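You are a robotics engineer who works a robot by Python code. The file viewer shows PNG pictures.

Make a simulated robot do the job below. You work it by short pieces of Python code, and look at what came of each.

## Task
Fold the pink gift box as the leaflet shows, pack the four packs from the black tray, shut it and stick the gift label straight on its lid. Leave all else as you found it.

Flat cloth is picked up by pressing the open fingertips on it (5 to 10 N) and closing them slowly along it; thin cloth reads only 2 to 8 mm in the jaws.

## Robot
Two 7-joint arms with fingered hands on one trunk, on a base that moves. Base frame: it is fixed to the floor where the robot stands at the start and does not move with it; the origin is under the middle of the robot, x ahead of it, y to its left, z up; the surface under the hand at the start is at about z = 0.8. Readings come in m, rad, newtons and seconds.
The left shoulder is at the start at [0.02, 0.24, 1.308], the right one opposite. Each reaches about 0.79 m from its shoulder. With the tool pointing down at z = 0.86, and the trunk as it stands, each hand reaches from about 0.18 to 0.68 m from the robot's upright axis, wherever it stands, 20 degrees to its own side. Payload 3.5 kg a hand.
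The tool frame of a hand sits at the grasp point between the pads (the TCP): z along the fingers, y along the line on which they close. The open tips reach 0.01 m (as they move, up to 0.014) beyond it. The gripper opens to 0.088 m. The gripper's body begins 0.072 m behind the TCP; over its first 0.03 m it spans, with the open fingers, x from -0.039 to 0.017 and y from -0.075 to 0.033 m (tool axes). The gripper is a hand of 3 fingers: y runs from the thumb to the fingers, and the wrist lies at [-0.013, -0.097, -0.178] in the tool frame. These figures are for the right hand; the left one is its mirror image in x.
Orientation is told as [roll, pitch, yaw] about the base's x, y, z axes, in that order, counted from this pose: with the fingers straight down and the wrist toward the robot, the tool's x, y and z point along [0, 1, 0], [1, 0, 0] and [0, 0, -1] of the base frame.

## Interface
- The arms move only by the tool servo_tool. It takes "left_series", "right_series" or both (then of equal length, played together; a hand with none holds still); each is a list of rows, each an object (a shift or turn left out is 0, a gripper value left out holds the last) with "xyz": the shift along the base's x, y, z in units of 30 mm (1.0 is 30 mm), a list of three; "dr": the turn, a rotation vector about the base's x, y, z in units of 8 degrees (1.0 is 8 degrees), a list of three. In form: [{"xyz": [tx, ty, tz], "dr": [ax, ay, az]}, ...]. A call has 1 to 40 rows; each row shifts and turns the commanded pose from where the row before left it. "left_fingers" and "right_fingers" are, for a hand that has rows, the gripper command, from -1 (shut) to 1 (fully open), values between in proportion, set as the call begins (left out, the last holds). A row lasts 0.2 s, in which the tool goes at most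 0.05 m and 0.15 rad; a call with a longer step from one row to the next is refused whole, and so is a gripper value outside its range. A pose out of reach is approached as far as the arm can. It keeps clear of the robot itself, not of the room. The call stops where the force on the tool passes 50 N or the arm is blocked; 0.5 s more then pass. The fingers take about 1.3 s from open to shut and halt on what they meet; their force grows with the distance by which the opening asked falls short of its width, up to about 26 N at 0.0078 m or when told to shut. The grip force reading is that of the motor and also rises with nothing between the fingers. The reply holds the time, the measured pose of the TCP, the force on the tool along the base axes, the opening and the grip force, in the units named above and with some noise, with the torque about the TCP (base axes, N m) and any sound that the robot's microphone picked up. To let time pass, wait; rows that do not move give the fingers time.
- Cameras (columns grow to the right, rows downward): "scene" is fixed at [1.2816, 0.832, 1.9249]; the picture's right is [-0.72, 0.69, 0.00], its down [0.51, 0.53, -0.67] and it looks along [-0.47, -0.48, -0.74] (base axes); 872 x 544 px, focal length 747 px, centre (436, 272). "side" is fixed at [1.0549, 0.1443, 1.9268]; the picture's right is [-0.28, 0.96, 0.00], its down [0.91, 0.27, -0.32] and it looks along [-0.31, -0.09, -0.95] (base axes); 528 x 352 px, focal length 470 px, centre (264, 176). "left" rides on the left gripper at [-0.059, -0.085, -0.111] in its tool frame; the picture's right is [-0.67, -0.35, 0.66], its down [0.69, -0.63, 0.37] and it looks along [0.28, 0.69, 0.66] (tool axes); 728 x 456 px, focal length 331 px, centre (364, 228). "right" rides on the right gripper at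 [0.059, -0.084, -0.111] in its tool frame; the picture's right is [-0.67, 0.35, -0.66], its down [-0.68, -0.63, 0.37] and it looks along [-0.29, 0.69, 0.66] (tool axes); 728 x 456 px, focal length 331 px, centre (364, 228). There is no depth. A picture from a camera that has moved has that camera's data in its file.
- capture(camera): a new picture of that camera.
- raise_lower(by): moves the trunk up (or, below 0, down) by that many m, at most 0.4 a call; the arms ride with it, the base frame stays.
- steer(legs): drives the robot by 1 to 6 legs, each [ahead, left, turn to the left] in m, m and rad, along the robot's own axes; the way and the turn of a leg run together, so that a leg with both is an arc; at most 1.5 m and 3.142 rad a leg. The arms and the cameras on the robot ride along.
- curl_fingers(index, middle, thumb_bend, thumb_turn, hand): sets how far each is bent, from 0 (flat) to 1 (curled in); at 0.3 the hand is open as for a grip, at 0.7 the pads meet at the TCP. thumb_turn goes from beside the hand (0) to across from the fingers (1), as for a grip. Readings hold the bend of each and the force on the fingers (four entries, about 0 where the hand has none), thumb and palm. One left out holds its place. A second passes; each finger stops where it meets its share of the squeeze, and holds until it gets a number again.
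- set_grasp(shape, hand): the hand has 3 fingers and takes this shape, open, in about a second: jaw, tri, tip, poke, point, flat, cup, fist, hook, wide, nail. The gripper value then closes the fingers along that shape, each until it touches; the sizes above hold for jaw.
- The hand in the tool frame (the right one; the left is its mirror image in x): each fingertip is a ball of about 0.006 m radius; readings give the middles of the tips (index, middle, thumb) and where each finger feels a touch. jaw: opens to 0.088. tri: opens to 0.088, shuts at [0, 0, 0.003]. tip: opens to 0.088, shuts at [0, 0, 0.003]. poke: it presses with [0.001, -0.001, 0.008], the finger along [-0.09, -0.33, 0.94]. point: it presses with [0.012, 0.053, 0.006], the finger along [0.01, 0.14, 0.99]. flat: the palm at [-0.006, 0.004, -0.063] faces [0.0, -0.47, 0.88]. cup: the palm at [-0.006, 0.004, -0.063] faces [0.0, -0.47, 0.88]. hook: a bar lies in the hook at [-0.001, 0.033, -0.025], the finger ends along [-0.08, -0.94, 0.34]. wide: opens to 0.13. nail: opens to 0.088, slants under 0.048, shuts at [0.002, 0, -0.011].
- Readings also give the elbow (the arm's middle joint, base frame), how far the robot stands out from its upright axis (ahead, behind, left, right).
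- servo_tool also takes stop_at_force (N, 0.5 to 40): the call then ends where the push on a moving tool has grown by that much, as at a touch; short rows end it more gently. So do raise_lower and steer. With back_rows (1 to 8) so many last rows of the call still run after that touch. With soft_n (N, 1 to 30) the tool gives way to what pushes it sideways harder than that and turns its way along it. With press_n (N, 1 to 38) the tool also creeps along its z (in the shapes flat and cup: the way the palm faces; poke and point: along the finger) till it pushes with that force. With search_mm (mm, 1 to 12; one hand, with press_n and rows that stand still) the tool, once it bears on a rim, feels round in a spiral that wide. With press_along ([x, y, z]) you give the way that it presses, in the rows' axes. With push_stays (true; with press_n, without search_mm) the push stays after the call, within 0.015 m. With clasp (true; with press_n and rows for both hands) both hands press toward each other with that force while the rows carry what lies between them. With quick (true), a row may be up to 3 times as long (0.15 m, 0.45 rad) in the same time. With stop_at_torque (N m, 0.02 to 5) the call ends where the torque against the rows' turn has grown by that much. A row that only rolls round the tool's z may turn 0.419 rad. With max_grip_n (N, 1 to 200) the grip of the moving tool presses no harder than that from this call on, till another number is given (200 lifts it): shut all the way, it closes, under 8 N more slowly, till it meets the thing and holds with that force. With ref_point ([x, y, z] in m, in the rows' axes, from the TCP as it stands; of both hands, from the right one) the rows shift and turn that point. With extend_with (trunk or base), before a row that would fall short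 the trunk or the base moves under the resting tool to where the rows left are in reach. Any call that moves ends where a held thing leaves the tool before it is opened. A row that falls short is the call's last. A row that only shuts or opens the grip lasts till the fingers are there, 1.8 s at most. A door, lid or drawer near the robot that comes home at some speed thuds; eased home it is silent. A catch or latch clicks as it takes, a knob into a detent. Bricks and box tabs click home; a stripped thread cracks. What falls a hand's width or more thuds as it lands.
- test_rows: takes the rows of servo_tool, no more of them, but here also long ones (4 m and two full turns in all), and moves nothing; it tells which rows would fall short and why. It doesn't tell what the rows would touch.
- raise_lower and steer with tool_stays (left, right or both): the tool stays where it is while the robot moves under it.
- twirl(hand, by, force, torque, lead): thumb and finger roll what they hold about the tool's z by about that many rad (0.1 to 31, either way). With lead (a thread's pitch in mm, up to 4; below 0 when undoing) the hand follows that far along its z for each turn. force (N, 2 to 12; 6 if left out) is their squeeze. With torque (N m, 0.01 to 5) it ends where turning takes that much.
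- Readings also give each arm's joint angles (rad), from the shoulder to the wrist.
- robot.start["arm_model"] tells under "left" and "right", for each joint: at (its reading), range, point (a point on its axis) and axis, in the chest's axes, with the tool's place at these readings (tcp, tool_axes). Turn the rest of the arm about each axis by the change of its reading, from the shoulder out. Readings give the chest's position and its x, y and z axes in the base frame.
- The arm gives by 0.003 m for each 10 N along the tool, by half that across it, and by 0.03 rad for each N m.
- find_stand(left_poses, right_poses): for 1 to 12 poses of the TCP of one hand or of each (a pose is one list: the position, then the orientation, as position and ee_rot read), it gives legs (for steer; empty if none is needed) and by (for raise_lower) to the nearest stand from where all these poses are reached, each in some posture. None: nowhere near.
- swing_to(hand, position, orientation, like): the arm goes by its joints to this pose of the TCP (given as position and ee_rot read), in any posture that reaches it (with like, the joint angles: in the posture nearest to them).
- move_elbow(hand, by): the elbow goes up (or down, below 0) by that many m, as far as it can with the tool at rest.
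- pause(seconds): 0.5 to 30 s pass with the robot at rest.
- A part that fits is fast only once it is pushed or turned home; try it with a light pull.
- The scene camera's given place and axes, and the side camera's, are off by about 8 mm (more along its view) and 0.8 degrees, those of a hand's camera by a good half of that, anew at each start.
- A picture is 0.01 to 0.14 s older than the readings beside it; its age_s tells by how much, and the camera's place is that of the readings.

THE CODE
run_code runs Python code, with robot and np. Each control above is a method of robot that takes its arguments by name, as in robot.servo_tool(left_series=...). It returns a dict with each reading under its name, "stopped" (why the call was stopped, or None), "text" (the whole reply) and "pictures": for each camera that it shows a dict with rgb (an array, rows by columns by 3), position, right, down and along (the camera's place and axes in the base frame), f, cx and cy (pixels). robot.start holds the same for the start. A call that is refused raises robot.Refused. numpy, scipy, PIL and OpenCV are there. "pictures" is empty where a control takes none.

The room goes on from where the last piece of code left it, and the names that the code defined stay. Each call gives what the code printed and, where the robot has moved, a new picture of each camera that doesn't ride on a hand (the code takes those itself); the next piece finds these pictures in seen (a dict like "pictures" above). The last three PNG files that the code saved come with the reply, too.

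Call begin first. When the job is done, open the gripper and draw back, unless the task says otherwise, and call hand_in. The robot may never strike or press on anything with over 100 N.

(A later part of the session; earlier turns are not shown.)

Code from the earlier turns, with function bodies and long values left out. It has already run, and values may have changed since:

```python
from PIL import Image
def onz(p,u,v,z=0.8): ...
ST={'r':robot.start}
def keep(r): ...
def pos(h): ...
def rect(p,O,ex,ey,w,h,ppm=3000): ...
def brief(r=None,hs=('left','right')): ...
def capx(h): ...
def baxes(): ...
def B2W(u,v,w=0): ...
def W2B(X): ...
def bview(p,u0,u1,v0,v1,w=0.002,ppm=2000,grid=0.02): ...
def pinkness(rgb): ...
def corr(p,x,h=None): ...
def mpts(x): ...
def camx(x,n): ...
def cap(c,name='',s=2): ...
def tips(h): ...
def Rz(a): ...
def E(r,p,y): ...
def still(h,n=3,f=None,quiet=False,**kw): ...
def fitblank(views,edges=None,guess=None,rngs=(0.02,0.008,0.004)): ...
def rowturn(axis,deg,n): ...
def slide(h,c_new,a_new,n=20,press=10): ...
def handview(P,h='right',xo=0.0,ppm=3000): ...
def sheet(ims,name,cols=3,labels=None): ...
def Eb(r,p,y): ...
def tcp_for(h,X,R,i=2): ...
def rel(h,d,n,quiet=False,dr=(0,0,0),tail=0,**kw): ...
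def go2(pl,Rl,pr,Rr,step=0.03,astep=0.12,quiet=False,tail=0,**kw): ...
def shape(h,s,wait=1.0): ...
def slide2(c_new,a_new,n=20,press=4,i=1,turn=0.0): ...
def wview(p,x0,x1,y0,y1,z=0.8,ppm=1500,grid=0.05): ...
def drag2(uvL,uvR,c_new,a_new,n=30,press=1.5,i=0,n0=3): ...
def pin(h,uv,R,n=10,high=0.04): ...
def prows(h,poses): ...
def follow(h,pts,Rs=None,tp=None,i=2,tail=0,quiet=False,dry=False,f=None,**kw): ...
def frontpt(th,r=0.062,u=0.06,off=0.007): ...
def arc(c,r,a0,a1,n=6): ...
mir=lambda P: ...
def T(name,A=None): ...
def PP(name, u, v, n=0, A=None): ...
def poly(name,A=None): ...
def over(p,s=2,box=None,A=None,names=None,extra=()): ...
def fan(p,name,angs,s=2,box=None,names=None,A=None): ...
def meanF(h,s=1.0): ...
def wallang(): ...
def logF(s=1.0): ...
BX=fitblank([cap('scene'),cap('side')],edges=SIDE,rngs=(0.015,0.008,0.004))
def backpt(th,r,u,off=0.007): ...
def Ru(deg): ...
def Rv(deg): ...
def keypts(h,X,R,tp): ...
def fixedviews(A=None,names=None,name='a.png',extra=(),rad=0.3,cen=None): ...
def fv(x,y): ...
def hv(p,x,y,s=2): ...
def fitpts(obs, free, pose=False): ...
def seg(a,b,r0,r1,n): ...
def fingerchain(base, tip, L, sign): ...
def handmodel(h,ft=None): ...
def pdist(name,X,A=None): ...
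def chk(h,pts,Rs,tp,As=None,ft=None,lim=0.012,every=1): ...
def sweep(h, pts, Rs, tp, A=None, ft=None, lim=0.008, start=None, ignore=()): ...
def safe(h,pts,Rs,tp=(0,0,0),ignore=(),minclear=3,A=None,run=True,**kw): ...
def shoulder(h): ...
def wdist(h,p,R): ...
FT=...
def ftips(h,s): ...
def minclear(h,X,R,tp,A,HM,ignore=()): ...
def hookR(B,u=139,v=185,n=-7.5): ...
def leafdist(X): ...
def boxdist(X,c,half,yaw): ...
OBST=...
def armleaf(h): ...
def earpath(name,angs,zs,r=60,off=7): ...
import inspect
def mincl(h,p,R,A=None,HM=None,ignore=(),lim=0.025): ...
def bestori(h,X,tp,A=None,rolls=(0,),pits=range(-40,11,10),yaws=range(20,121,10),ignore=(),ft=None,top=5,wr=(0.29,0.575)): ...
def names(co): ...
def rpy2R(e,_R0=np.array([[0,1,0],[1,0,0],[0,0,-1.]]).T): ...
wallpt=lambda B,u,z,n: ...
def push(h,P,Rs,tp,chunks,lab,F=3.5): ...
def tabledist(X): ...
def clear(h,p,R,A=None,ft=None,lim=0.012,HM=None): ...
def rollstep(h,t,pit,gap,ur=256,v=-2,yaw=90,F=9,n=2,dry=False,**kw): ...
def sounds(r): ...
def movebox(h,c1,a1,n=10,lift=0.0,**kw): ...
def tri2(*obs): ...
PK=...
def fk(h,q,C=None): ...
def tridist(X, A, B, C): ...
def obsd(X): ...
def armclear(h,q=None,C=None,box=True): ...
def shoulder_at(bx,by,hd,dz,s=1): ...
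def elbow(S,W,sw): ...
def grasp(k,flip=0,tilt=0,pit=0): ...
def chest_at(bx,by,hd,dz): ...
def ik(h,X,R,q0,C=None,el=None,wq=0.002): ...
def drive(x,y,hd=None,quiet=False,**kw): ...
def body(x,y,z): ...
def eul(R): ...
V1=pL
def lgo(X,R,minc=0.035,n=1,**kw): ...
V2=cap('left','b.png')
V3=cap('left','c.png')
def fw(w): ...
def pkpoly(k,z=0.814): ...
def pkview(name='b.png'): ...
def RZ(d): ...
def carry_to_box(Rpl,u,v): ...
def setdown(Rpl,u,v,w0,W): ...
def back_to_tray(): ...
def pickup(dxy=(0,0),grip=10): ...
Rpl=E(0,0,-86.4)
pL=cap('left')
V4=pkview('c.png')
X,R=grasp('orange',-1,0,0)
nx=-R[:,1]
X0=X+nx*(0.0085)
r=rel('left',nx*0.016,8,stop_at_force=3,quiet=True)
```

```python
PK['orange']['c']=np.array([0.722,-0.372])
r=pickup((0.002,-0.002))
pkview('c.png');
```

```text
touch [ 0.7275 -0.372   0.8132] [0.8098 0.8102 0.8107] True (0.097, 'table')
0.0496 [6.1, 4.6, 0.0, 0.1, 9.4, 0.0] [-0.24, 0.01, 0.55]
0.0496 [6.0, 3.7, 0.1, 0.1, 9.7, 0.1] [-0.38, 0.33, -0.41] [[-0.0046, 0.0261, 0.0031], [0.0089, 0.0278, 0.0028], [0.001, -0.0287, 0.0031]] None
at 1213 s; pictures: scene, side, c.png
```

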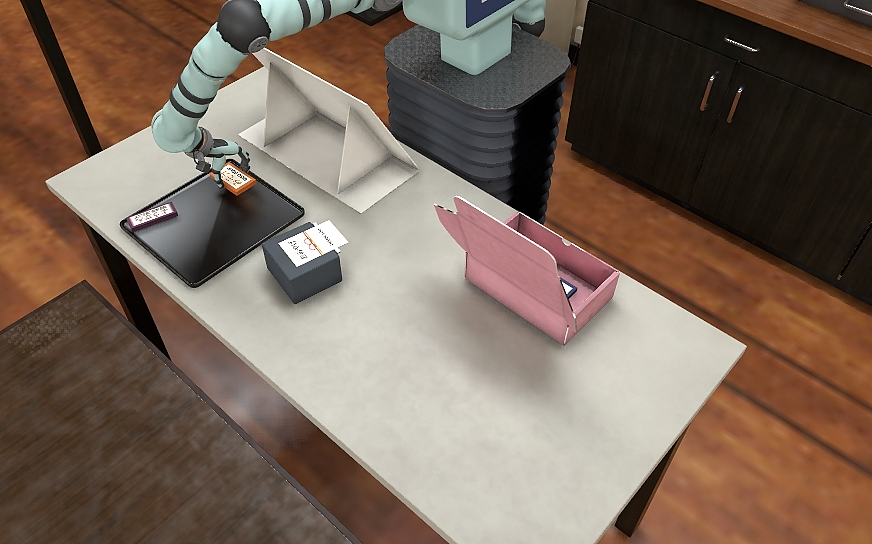

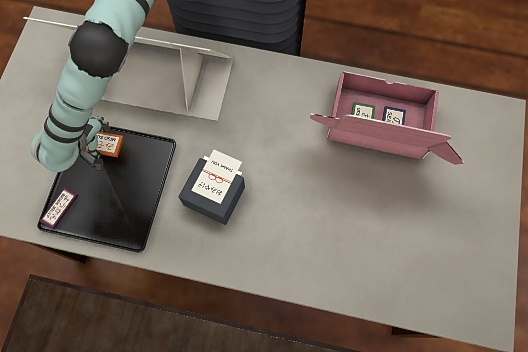

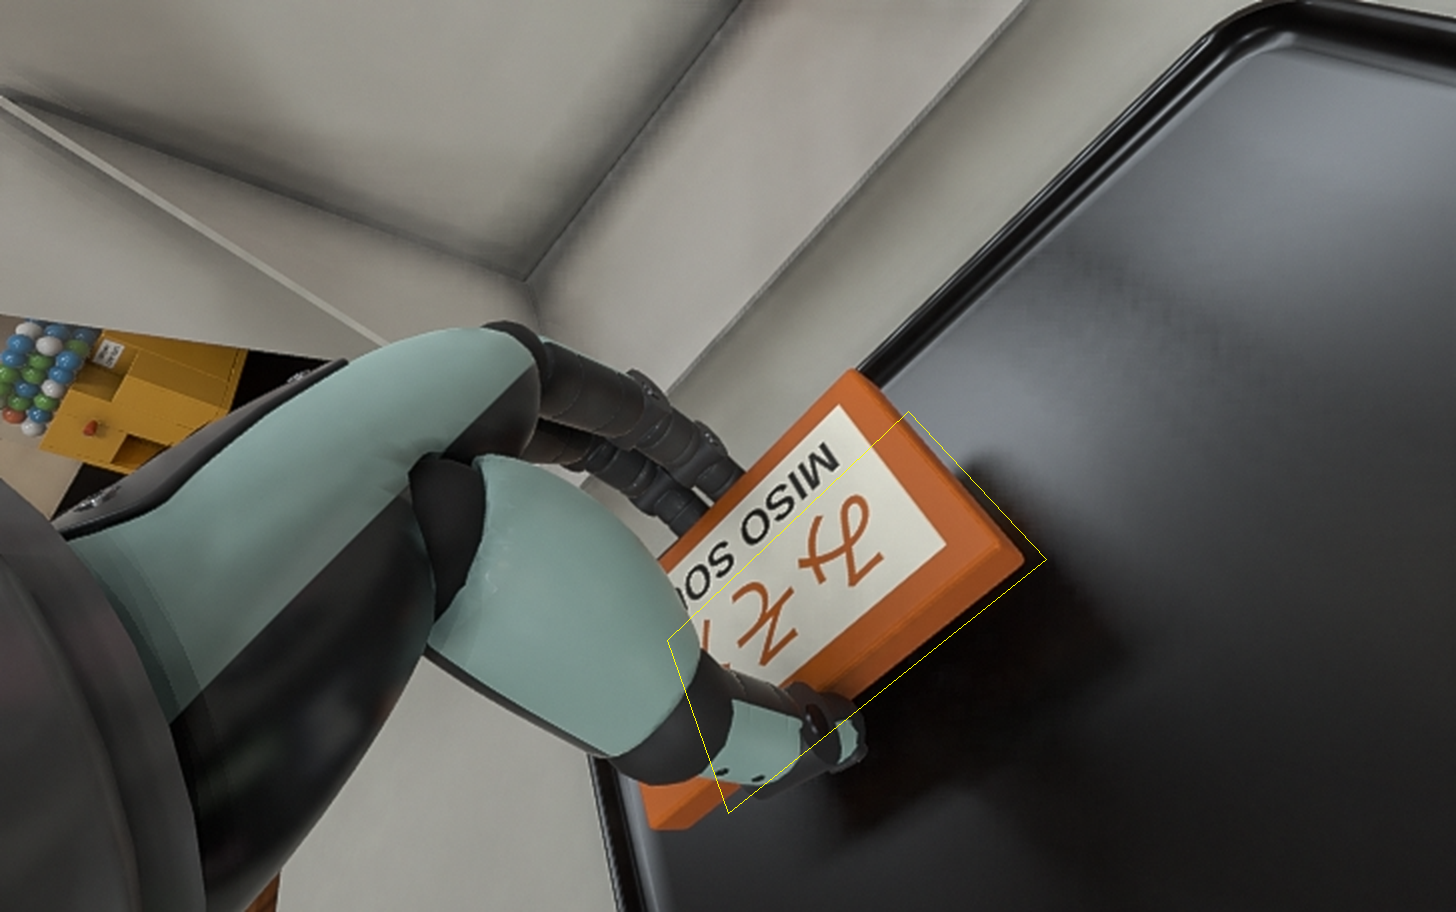

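```python
Rpl=E(0,0,-86.4);del PK['orange']
carry_to_box(Rpl,0.035,0.012)
setdown(Rpl,0.035,0.012,0.026,0.052)
pL=cap('left');over(pL).save('b.png')
back_to_tray()
X,R=grasp('purple',0,18,0)
lgo(X+[-0.01,0,0.16],R,n=2);lgo(X+[0.0,-0.02,0.06],R,n=2)
V5=pkview('c.png')
```

```text
2 every row is in reach
[ 0.7253 -0.3737  0.9297] [ 0.29  1.93 -1.25  1.49 -0.67  1.36  0.23] [ 0.68 -0.23  1.32] (0.15, 'leaflet') None
4 every row is in reach
4 every row is in reach
4 every row is in reach
[ 0.838  -0.3451  1.1409] [ 0.18  2.49 -1.48  1.54  0.28  1.13  1.04] [ 0.59 -0.21  1.46] (0.173, 'leaflet') None
base [0.0532, -0.196, -1.508] stopped None stands out [0.447, 0.257, 0.748, 0.325] []
base [-0.2279, 0.3666, -1.507] stopped None stands out [0.447, 0.263, 0.75, 0.324] []
[ 35.  11. 341.] 0.0507 [5.7, 3.6, 0.0, 0.1, 9.4, 0.0]
2 every row is in reach
2 every row is in reach
[0.4712 0.247  0.9963] [ 0.27  2.18 -1.61  1.53  0.49  0.9   0.82] [0.28 0.38 1.38] (0.08, 'box') None
3 every row is in reach
[0.4698 0.2451 0.9007] [ 0.28  1.93 -1.67  1.42  0.69  0.82  0.63] [0.31 0.37 1.31] (0.05, 'box') None
2 every row is in reach
[0.4683 0.2418 0.8395] [ 0.24  1.75 -1.67  1.28  0.78  0.81  0.56] [0.32 0.36 1.26] (0.031, 'box') None
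touch at [38.1 12.5 25.7] True
[] [0.1, 0.0, 0.1, 0.0, 0.0, 0.0]
2 every row is in reach
[0.4664 0.2433 0.9185] [ 0.25  1.99 -1.63  1.47  0.66  0.8   0.68] [0.3  0.37 1.33] (0.061, 'box') None
2 every row is in reach
2 every row is in reach
2 every row is in reach
[0.4734 0.241  1.1398] [ 0.17  2.47 -1.47  1.5   0.27  1.15  1.04] [0.22 0.38 1.45] (0.175, 'box') None
base [0.0883, -0.1845, -1.487] stopped None stands out [0.448, 0.257, 0.757, 0.323] []
base [0.147, -0.2195, -1.51] stopped None stands out [0.447, 0.25, 0.755, 0.325] []
3 every row is in reach
3 every row is in reach
[ 0.8936 -0.4245  0.9761] [ 0.29  1.99 -1.4   1.3   0.38  0.72  0.67] [ 0.67 -0.22  1.33] (0.158, 'leaflet') None
2 every row is in reach
2 every row is in reach
[ 0.9072 -0.4426  0.8763] [ 0.29  1.66 -1.38  1.    0.34  0.7   0.65] [ 0.69 -0.25  1.24] (0.113, 'leaflet') None
at 1248 s; pictures: scene, side, b.png, c.png
```

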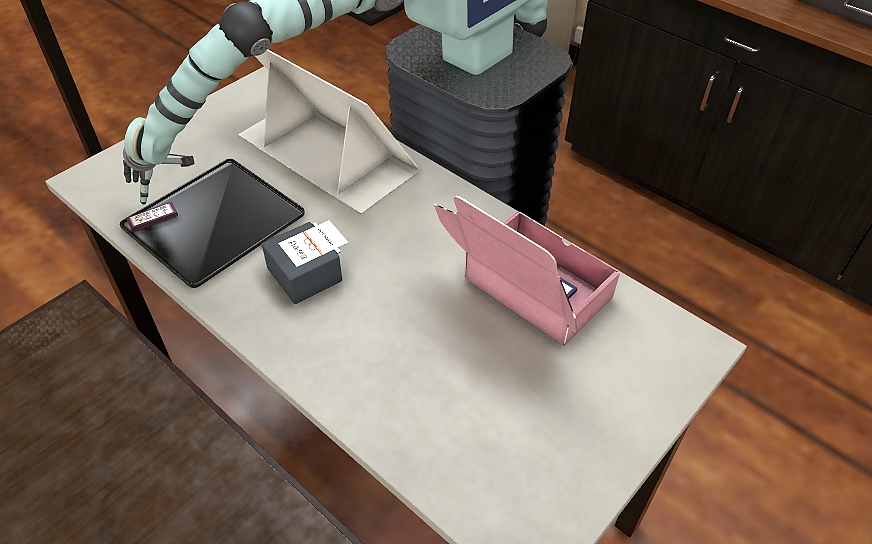

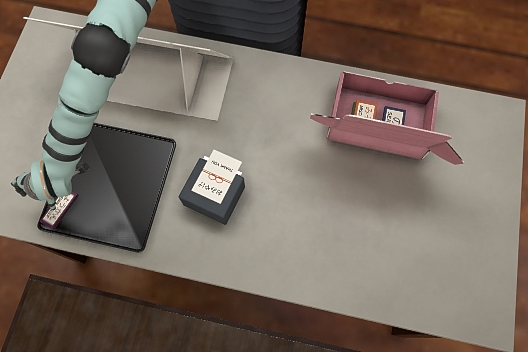

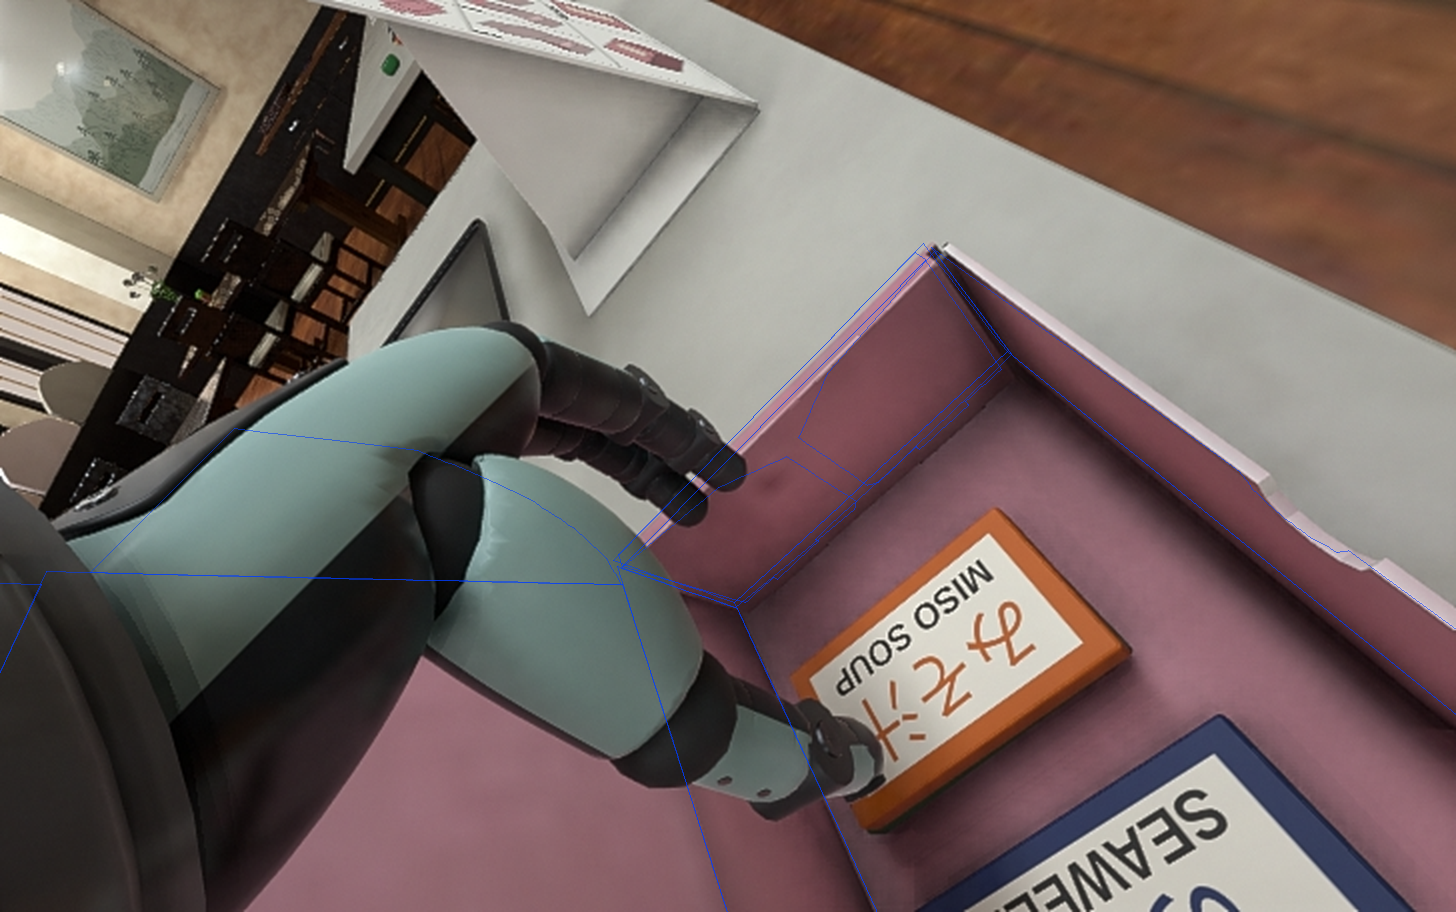

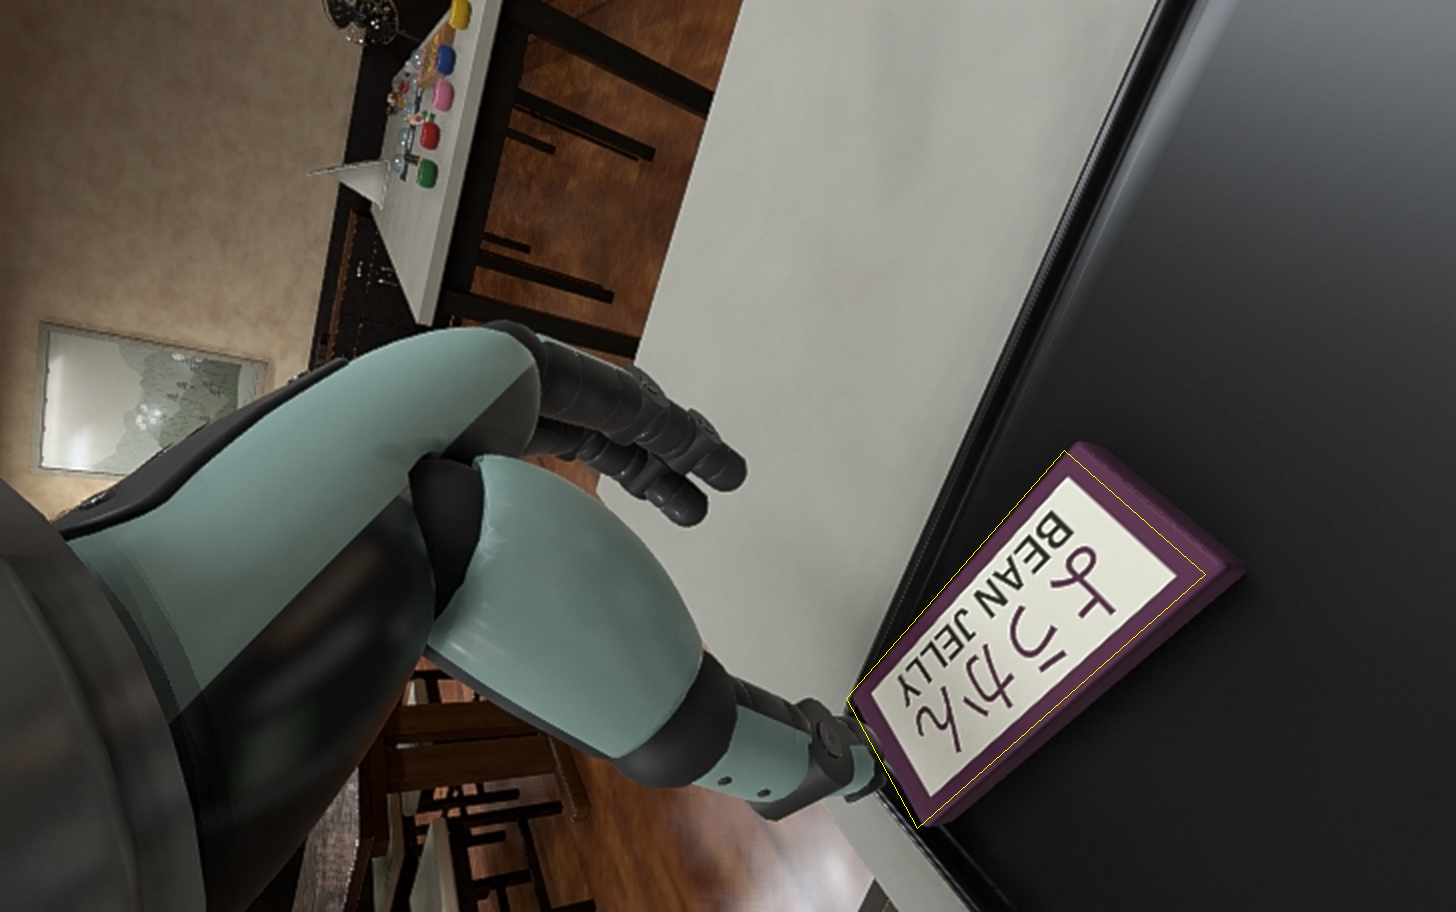

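```python
PK['purple'].update(c=np.array([0.9055,-0.4215]),a=-13)
a_=np.radians(-13);dl=np.array([np.cos(a_),np.sin(a_),0]);dn=np.array([-dl[1],dl[0],0]);c_=np.array([*PK['purple']['c'],0.81])
for q in ((1100,175),(990,405),(950,495),(905,600)):
    Y=onz(*hv(V5,*q),0.81)-c_;print(q,'along',round(Y@dl*1000),'across',round(Y@dn*1000))
for q in ((1068,476),(1176,576),(931,797),(870,691)):
    Y=onz(*hv(V5,*q),0.815)-c_;print(q,'along',round(Y@dl*1000),'across',round(Y@dn*1000))
print('tops',tri2(hv(V5,1068,476),hv(V2,866,431),hv(V3,708,594)),tri2(hv(V5,931,797),hv(V2,757,543)),tri2(hv(V5,870,691),hv(V2,747,504)))
X,R=grasp('purple',0,10,0);X=X-dl*0.022
print(wdist('left',X,R))
still('left',2,f=fw(0.056),quiet=True)
X0=X+dn*0.005
lgo(X0+[0,0,0.04],R);lgo(X0+[0,0,0.012],R)
print([(round((t-c_)@dl*1000),round((t-c_)@dn*1000)) for t in tips('left')])
r=rel('left',[0,0,-0.02],10,stop_at_force=1.2,quiet=True);print(pos('left'),np.round(tips('left'),4),r['left_touch'] if 'left_touch' in r else None,armclear('left'))
pkview('c.png');
```

```text
(1100, 175) along -102 across -63
(990, 405) along -43 across -48
(950, 495) along -17 across -40
(905, 600) along 16 across -29
(1068, 476) along -44 across -15
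(1176, 576) along -44 across 15
(931, 797) along 41 across 15
(870, 691) along 41 across -16
tops [ 0.8607 -0.4273  0.8138] [ 0.9525 -0.4183  0.8112] [ 0.956  -0.4609  0.7947]
0.5618538014798937
1 every row is in reach
[ 0.8856 -0.4079  0.8571] [ 0.22  1.66 -1.41  1.    0.32  0.83  0.67] [ 0.68 -0.24  1.23] (0.111, 'leaflet') None
1 every row is in reach
[ 0.8836 -0.4122  0.8263] [ 0.23  1.54 -1.41  0.87  0.3   0.87  0.65] [ 0.69 -0.25  1.2 ] (0.089, 'leaflet') None
[(-28, -29), (-13, -30), (-22, 40)]
[ 0.8845 -0.4125  0.8149] [[ 0.8729 -0.4442  0.8101]
 [ 0.8866 -0.4477  0.8135]
 [ 0.8937 -0.3783  0.8122]] None (0.08, 'leaflet')
at 1253 s; pictures: scene, side, c.png
```

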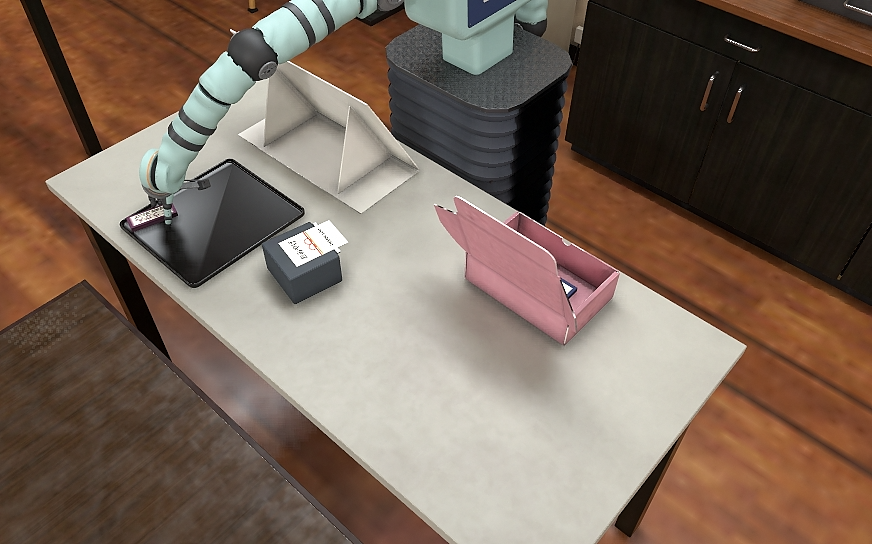

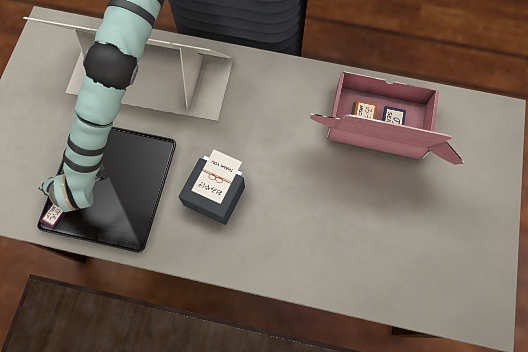

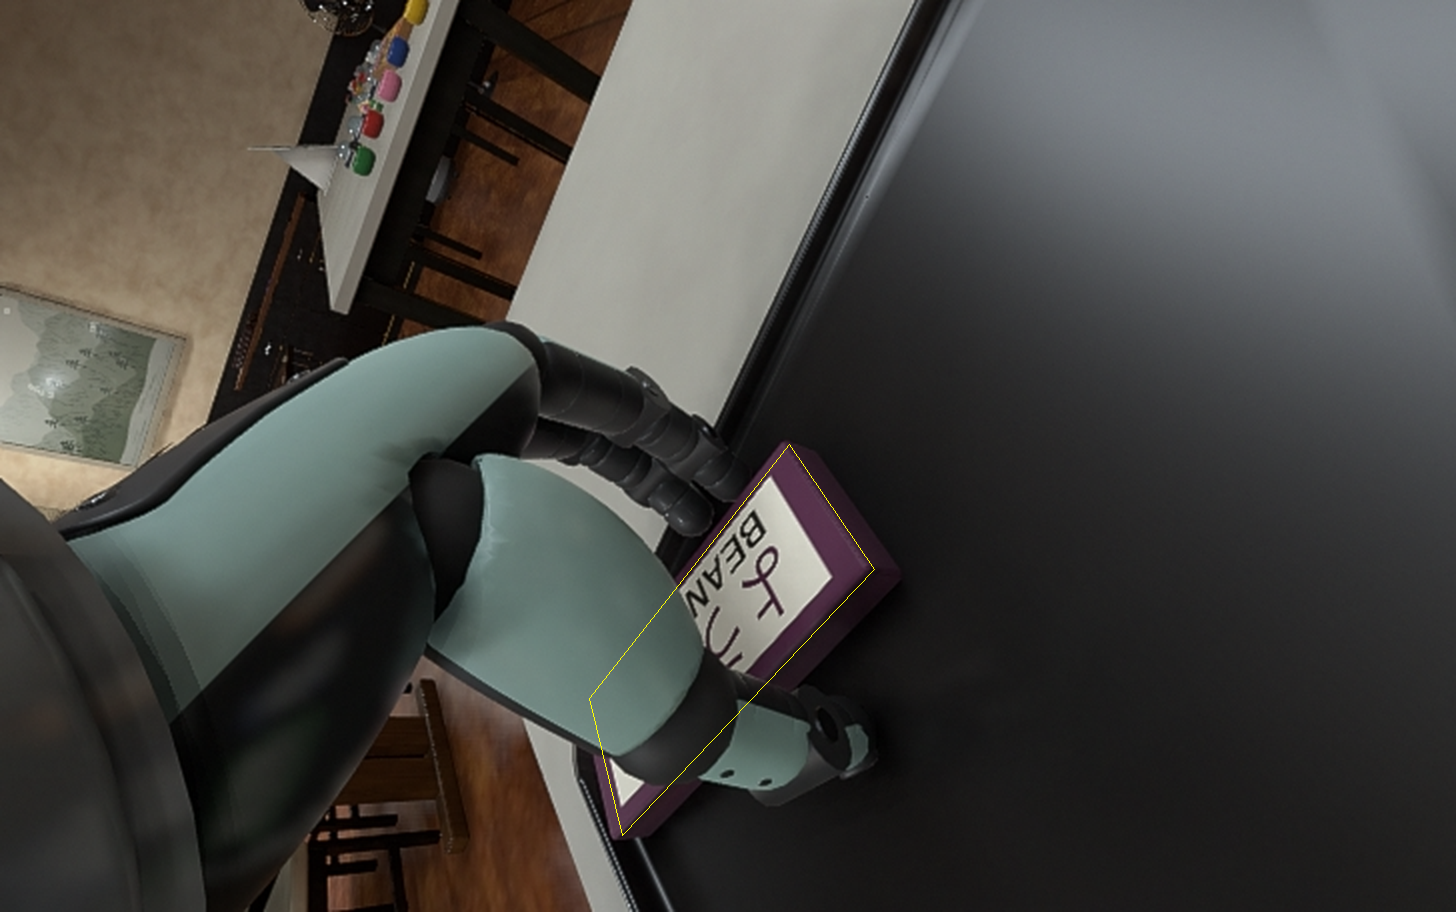

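```python
r=still('left',8,f=-1,max_grip_n=12,quiet=True);print(r['left_gripper_width'],r['left_finger forces'],r['left_mean force'])
r=rel('left',[-0.004,0.004,0.03],6,tail=3,quiet=True);print(r['left_gripper_width'],r['left_finger forces'],r['left_mean force'],r.get('left_touch'),r['stopped'])
V6=pkview('c.png')
```

```text
0.0338 [7.3, 4.5, 0.1, 0.1, 11.3, 0.0] [0.07, -0.25, 0.0]
0.0338 [7.1, 4.2, 0.1, 0.0, 11.4, 0.0] [-0.15, 0.15, -0.39] [[-0.0055, 0.0179, 0.0022], [0.0101, 0.0188, 0.003], [-0.0008, -0.0217, 0.0033]] None
at 1257 s; pictures: scene, side, c.png
```

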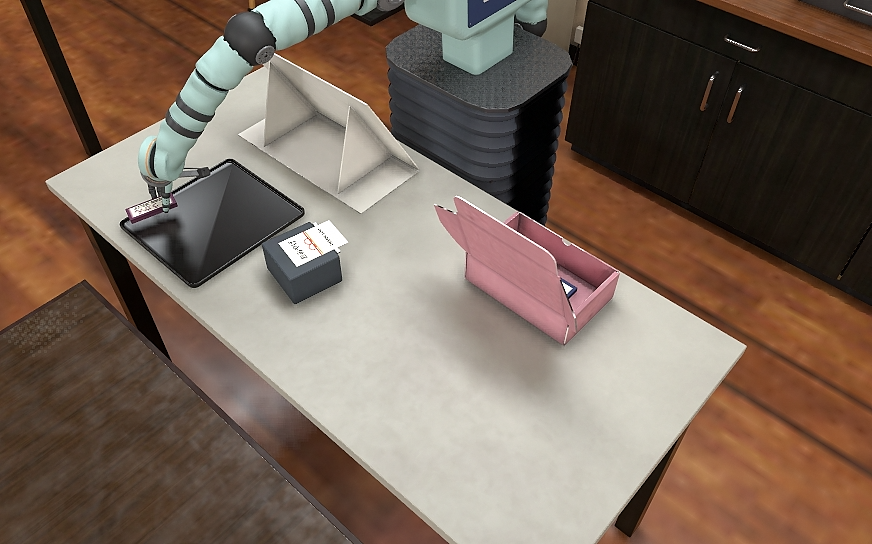

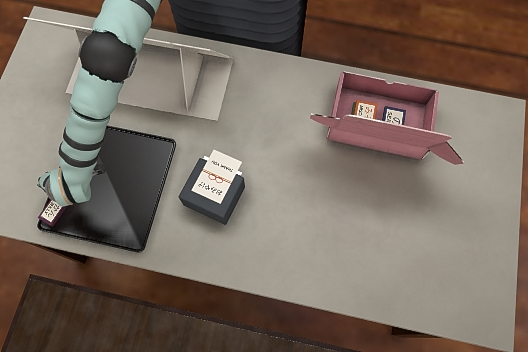

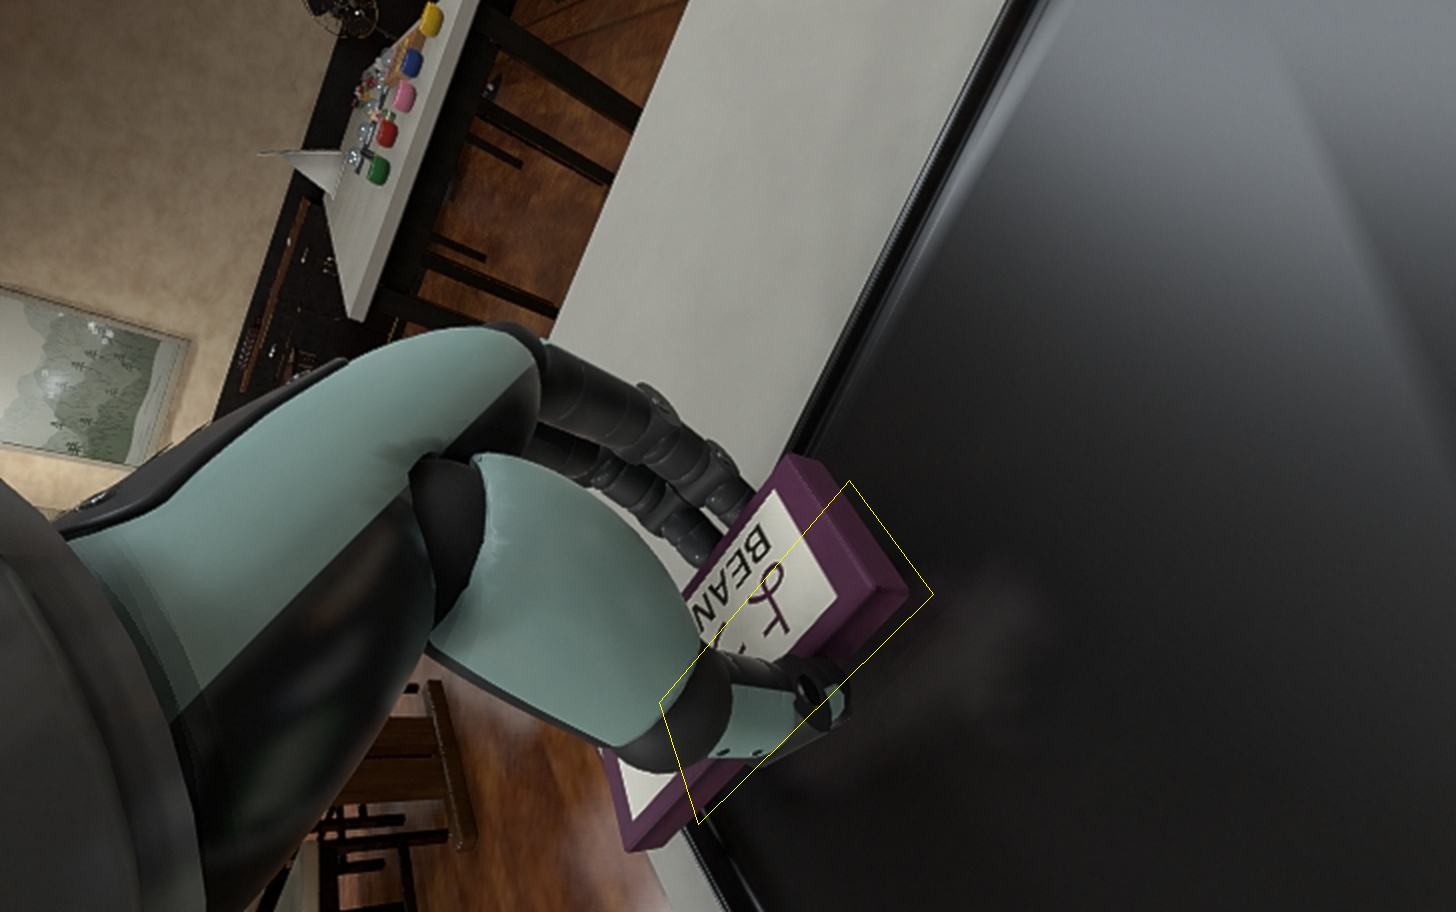

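```python
Rpl=RZ(3.6+13)@R;del PK['purple']
carry_to_box(Rpl,-0.040,-0.011)
pL=cap('left');over(pL).save('c.png')
setdown(Rpl,-0.040,-0.011,0.026,0.038)
pL=cap('left');over(pL).save('b.png')
fixedviews(cen=B2W(0,0,0.05));
```

```text
2 every row is in reach
[ 0.884  -0.4097  0.9309] [ 0.22  1.86 -1.38  1.17  0.28  0.86  0.74] [ 0.68 -0.23  1.3 ] (0.142, 'leaflet') None
2 every row is in reach
2 every row is in reach
2 every row is in reach
[ 0.8474 -0.3472  1.1401] [ 0.17  2.54 -1.47  1.63  0.42  0.92  0.94] [ 0.58 -0.21  1.47] (0.175, 'leaflet') None
base [0.0454, -0.1963, -1.509] stopped None stands out [0.447, 0.253, 0.726, 0.325] []
base [-0.2667, 0.4574, -1.498] stopped None stands out [0.447, 0.249, 0.727, 0.324] []
[-61. -11. 340.] 0.033 [7.2, 3.9, 0.1, 0.1, 11.2, 0.0]
2 every row is in reach
2 every row is in reach
[0.4435 0.3173 1.0002] [ 0.32  2.22 -1.56  1.64  0.66  0.6   0.72] [0.24 0.48 1.39] (0.127, 'box') None
3 every row is in reach
[0.4425 0.3182 0.9019] [ 0.39  1.96 -1.7   1.52  0.94  0.59  0.4 ] [0.27 0.46 1.32] (0.095, 'box') None
2 every row is in reach
[0.4419 0.3204 0.8397] [ 0.34  1.77 -1.71  1.38  1.08  0.63  0.27] [0.28 0.44 1.27] (0.048, 'box') None
touch at [-40.4 -12.2  25.3] True
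[] [0.0, 0.0, 0.0, 0.0, 0.1, 0.0]
2 every row is in reach
[0.4419 0.3181 0.9222] [ 0.36  2.02 -1.65  1.56  0.9   0.56  0.47] [0.26 0.47 1.34] (0.104, 'box') None
at 1279 s; pictures: scene, side, c.png, b.png, a.png
```

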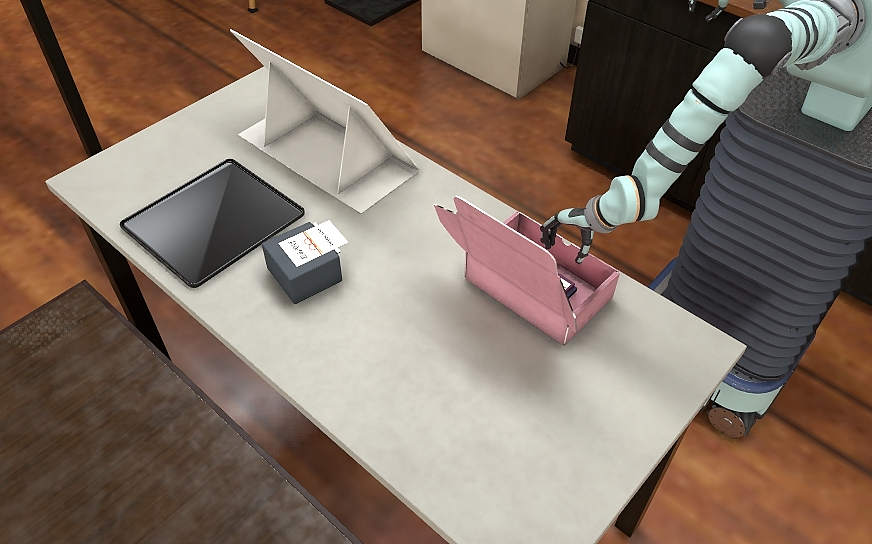

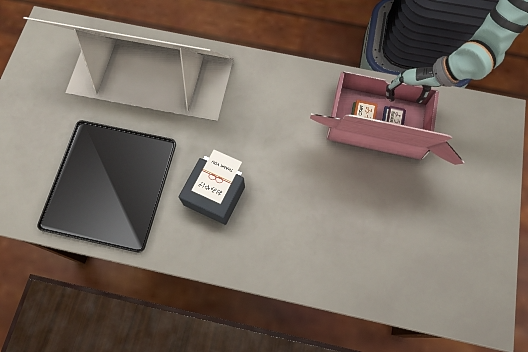

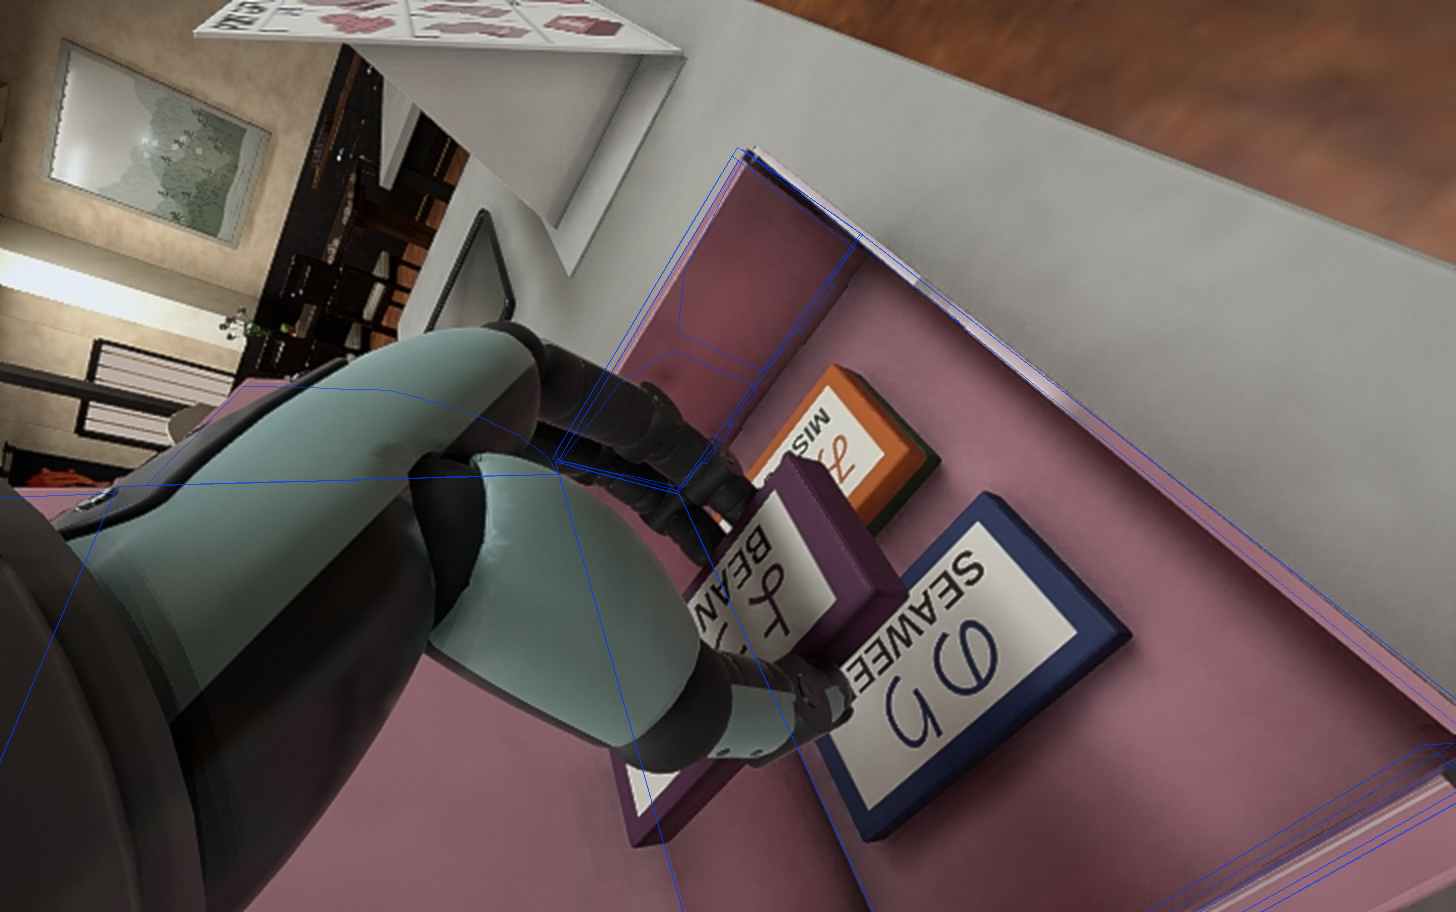

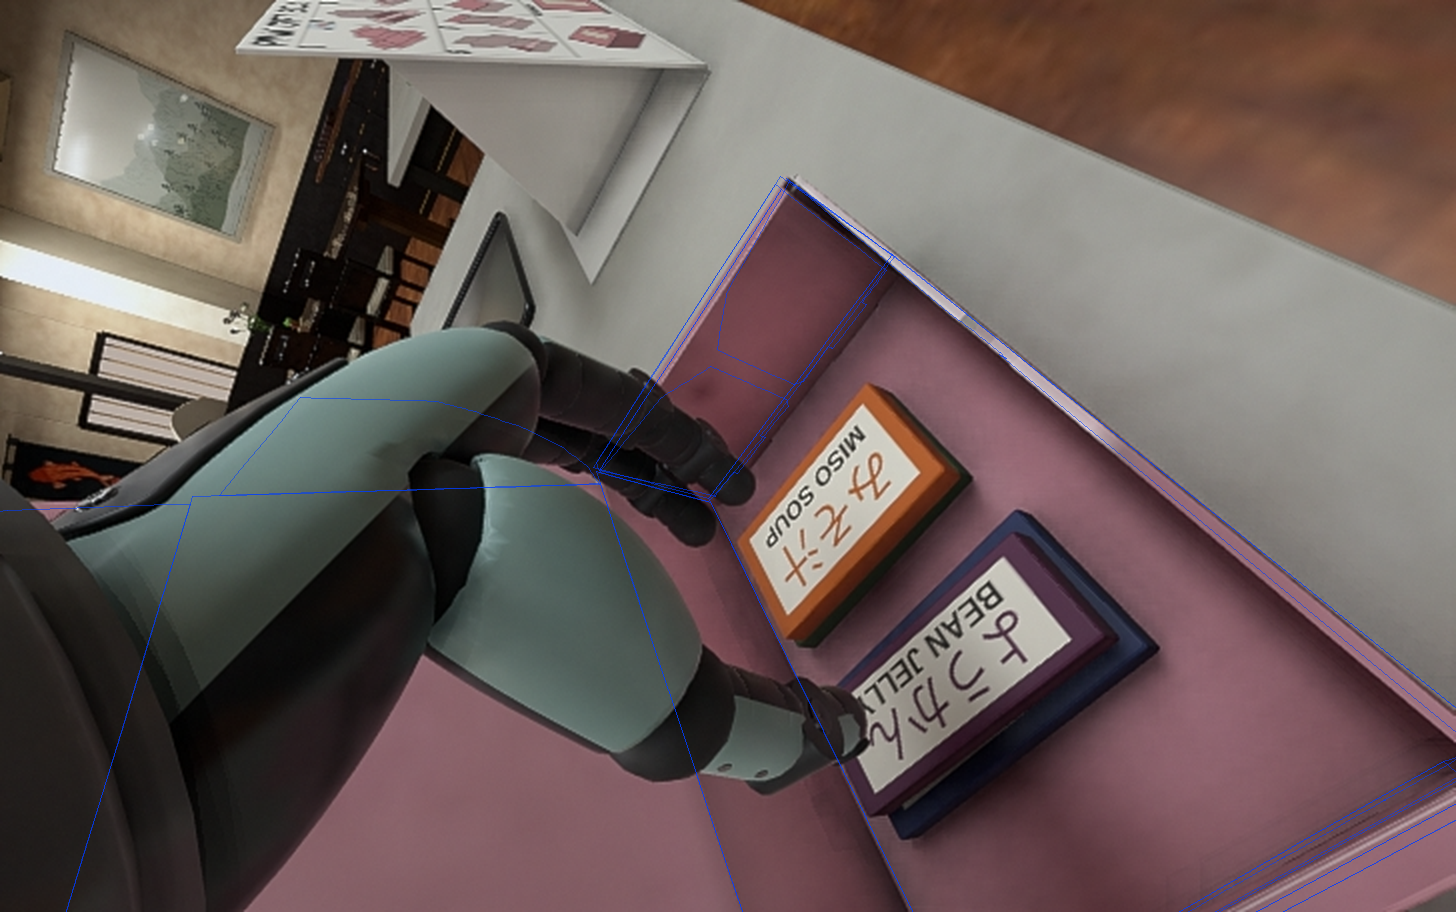

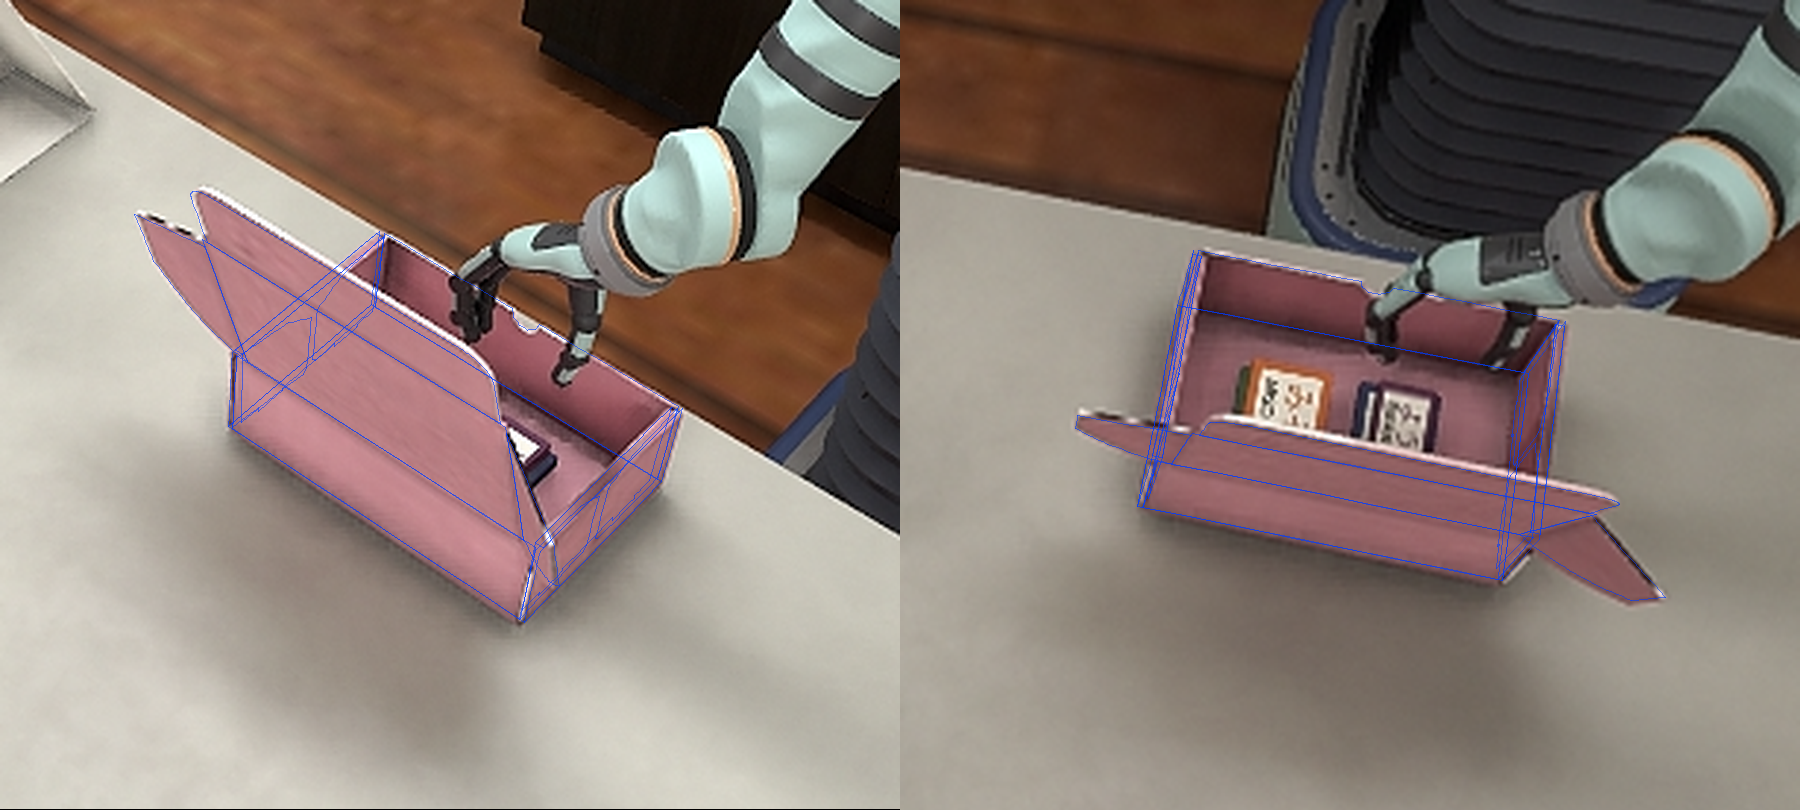

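```python
still('left',3,f=1,quiet=True,max_grip_n=200)
hd=np.degrees(ST['r']['robot x, y, heading'][2])
lgo(B2W(-0.04,-0.03,0.19),E(0,0,hd),n=1)
lgo(body(0.33,0.52,1.0),E(0,-5,hd-15),n=2)
lgo(body(0.42,0.24,0.98),E(0,-10,hd-35),n=2)
r=keep(robot.move_elbow(hand='left',by=-0.15));print(r['left_joint angles'],r['left_elbow'])
drive(-0.2,0.3,np.radians(3.6))
print(pos('left'),pos('right'),ST['r']['right_joint angles'])
print(FT)
OBST['packs']=lambda X: np.minimum(boxdist(X,B2W(0.036,0.013,0.014),np.array([0.051,0.03,0.014]),np.degrees(BX['a'])),boxdist(X,B2W(-0.04,0.012,0.014),np.array([0.053,0.028,0.014]),np.degrees(BX['a'])))
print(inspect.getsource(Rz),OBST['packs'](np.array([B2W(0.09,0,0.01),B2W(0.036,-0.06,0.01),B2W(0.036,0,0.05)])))
```

```text
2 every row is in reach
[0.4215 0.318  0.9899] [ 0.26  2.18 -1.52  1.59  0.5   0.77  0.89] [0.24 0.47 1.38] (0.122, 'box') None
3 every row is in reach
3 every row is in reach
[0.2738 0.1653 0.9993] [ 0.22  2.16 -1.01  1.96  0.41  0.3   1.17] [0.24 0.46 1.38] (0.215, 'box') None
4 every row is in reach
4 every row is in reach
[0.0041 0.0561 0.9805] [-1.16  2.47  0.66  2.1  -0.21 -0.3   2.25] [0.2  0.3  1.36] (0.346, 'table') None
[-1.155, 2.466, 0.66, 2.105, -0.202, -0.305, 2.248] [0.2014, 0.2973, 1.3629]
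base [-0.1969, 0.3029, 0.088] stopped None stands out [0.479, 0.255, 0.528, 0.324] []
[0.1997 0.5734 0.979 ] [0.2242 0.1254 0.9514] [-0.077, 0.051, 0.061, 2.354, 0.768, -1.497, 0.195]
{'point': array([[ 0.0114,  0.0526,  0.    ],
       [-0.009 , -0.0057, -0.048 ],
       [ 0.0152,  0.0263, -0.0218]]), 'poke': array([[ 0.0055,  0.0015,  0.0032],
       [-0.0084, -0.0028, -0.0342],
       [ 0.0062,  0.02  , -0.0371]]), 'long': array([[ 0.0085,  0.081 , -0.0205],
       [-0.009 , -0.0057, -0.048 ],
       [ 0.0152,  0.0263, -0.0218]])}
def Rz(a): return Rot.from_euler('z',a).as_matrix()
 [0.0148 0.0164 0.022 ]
at 1297 s; pictures: scene, side
```

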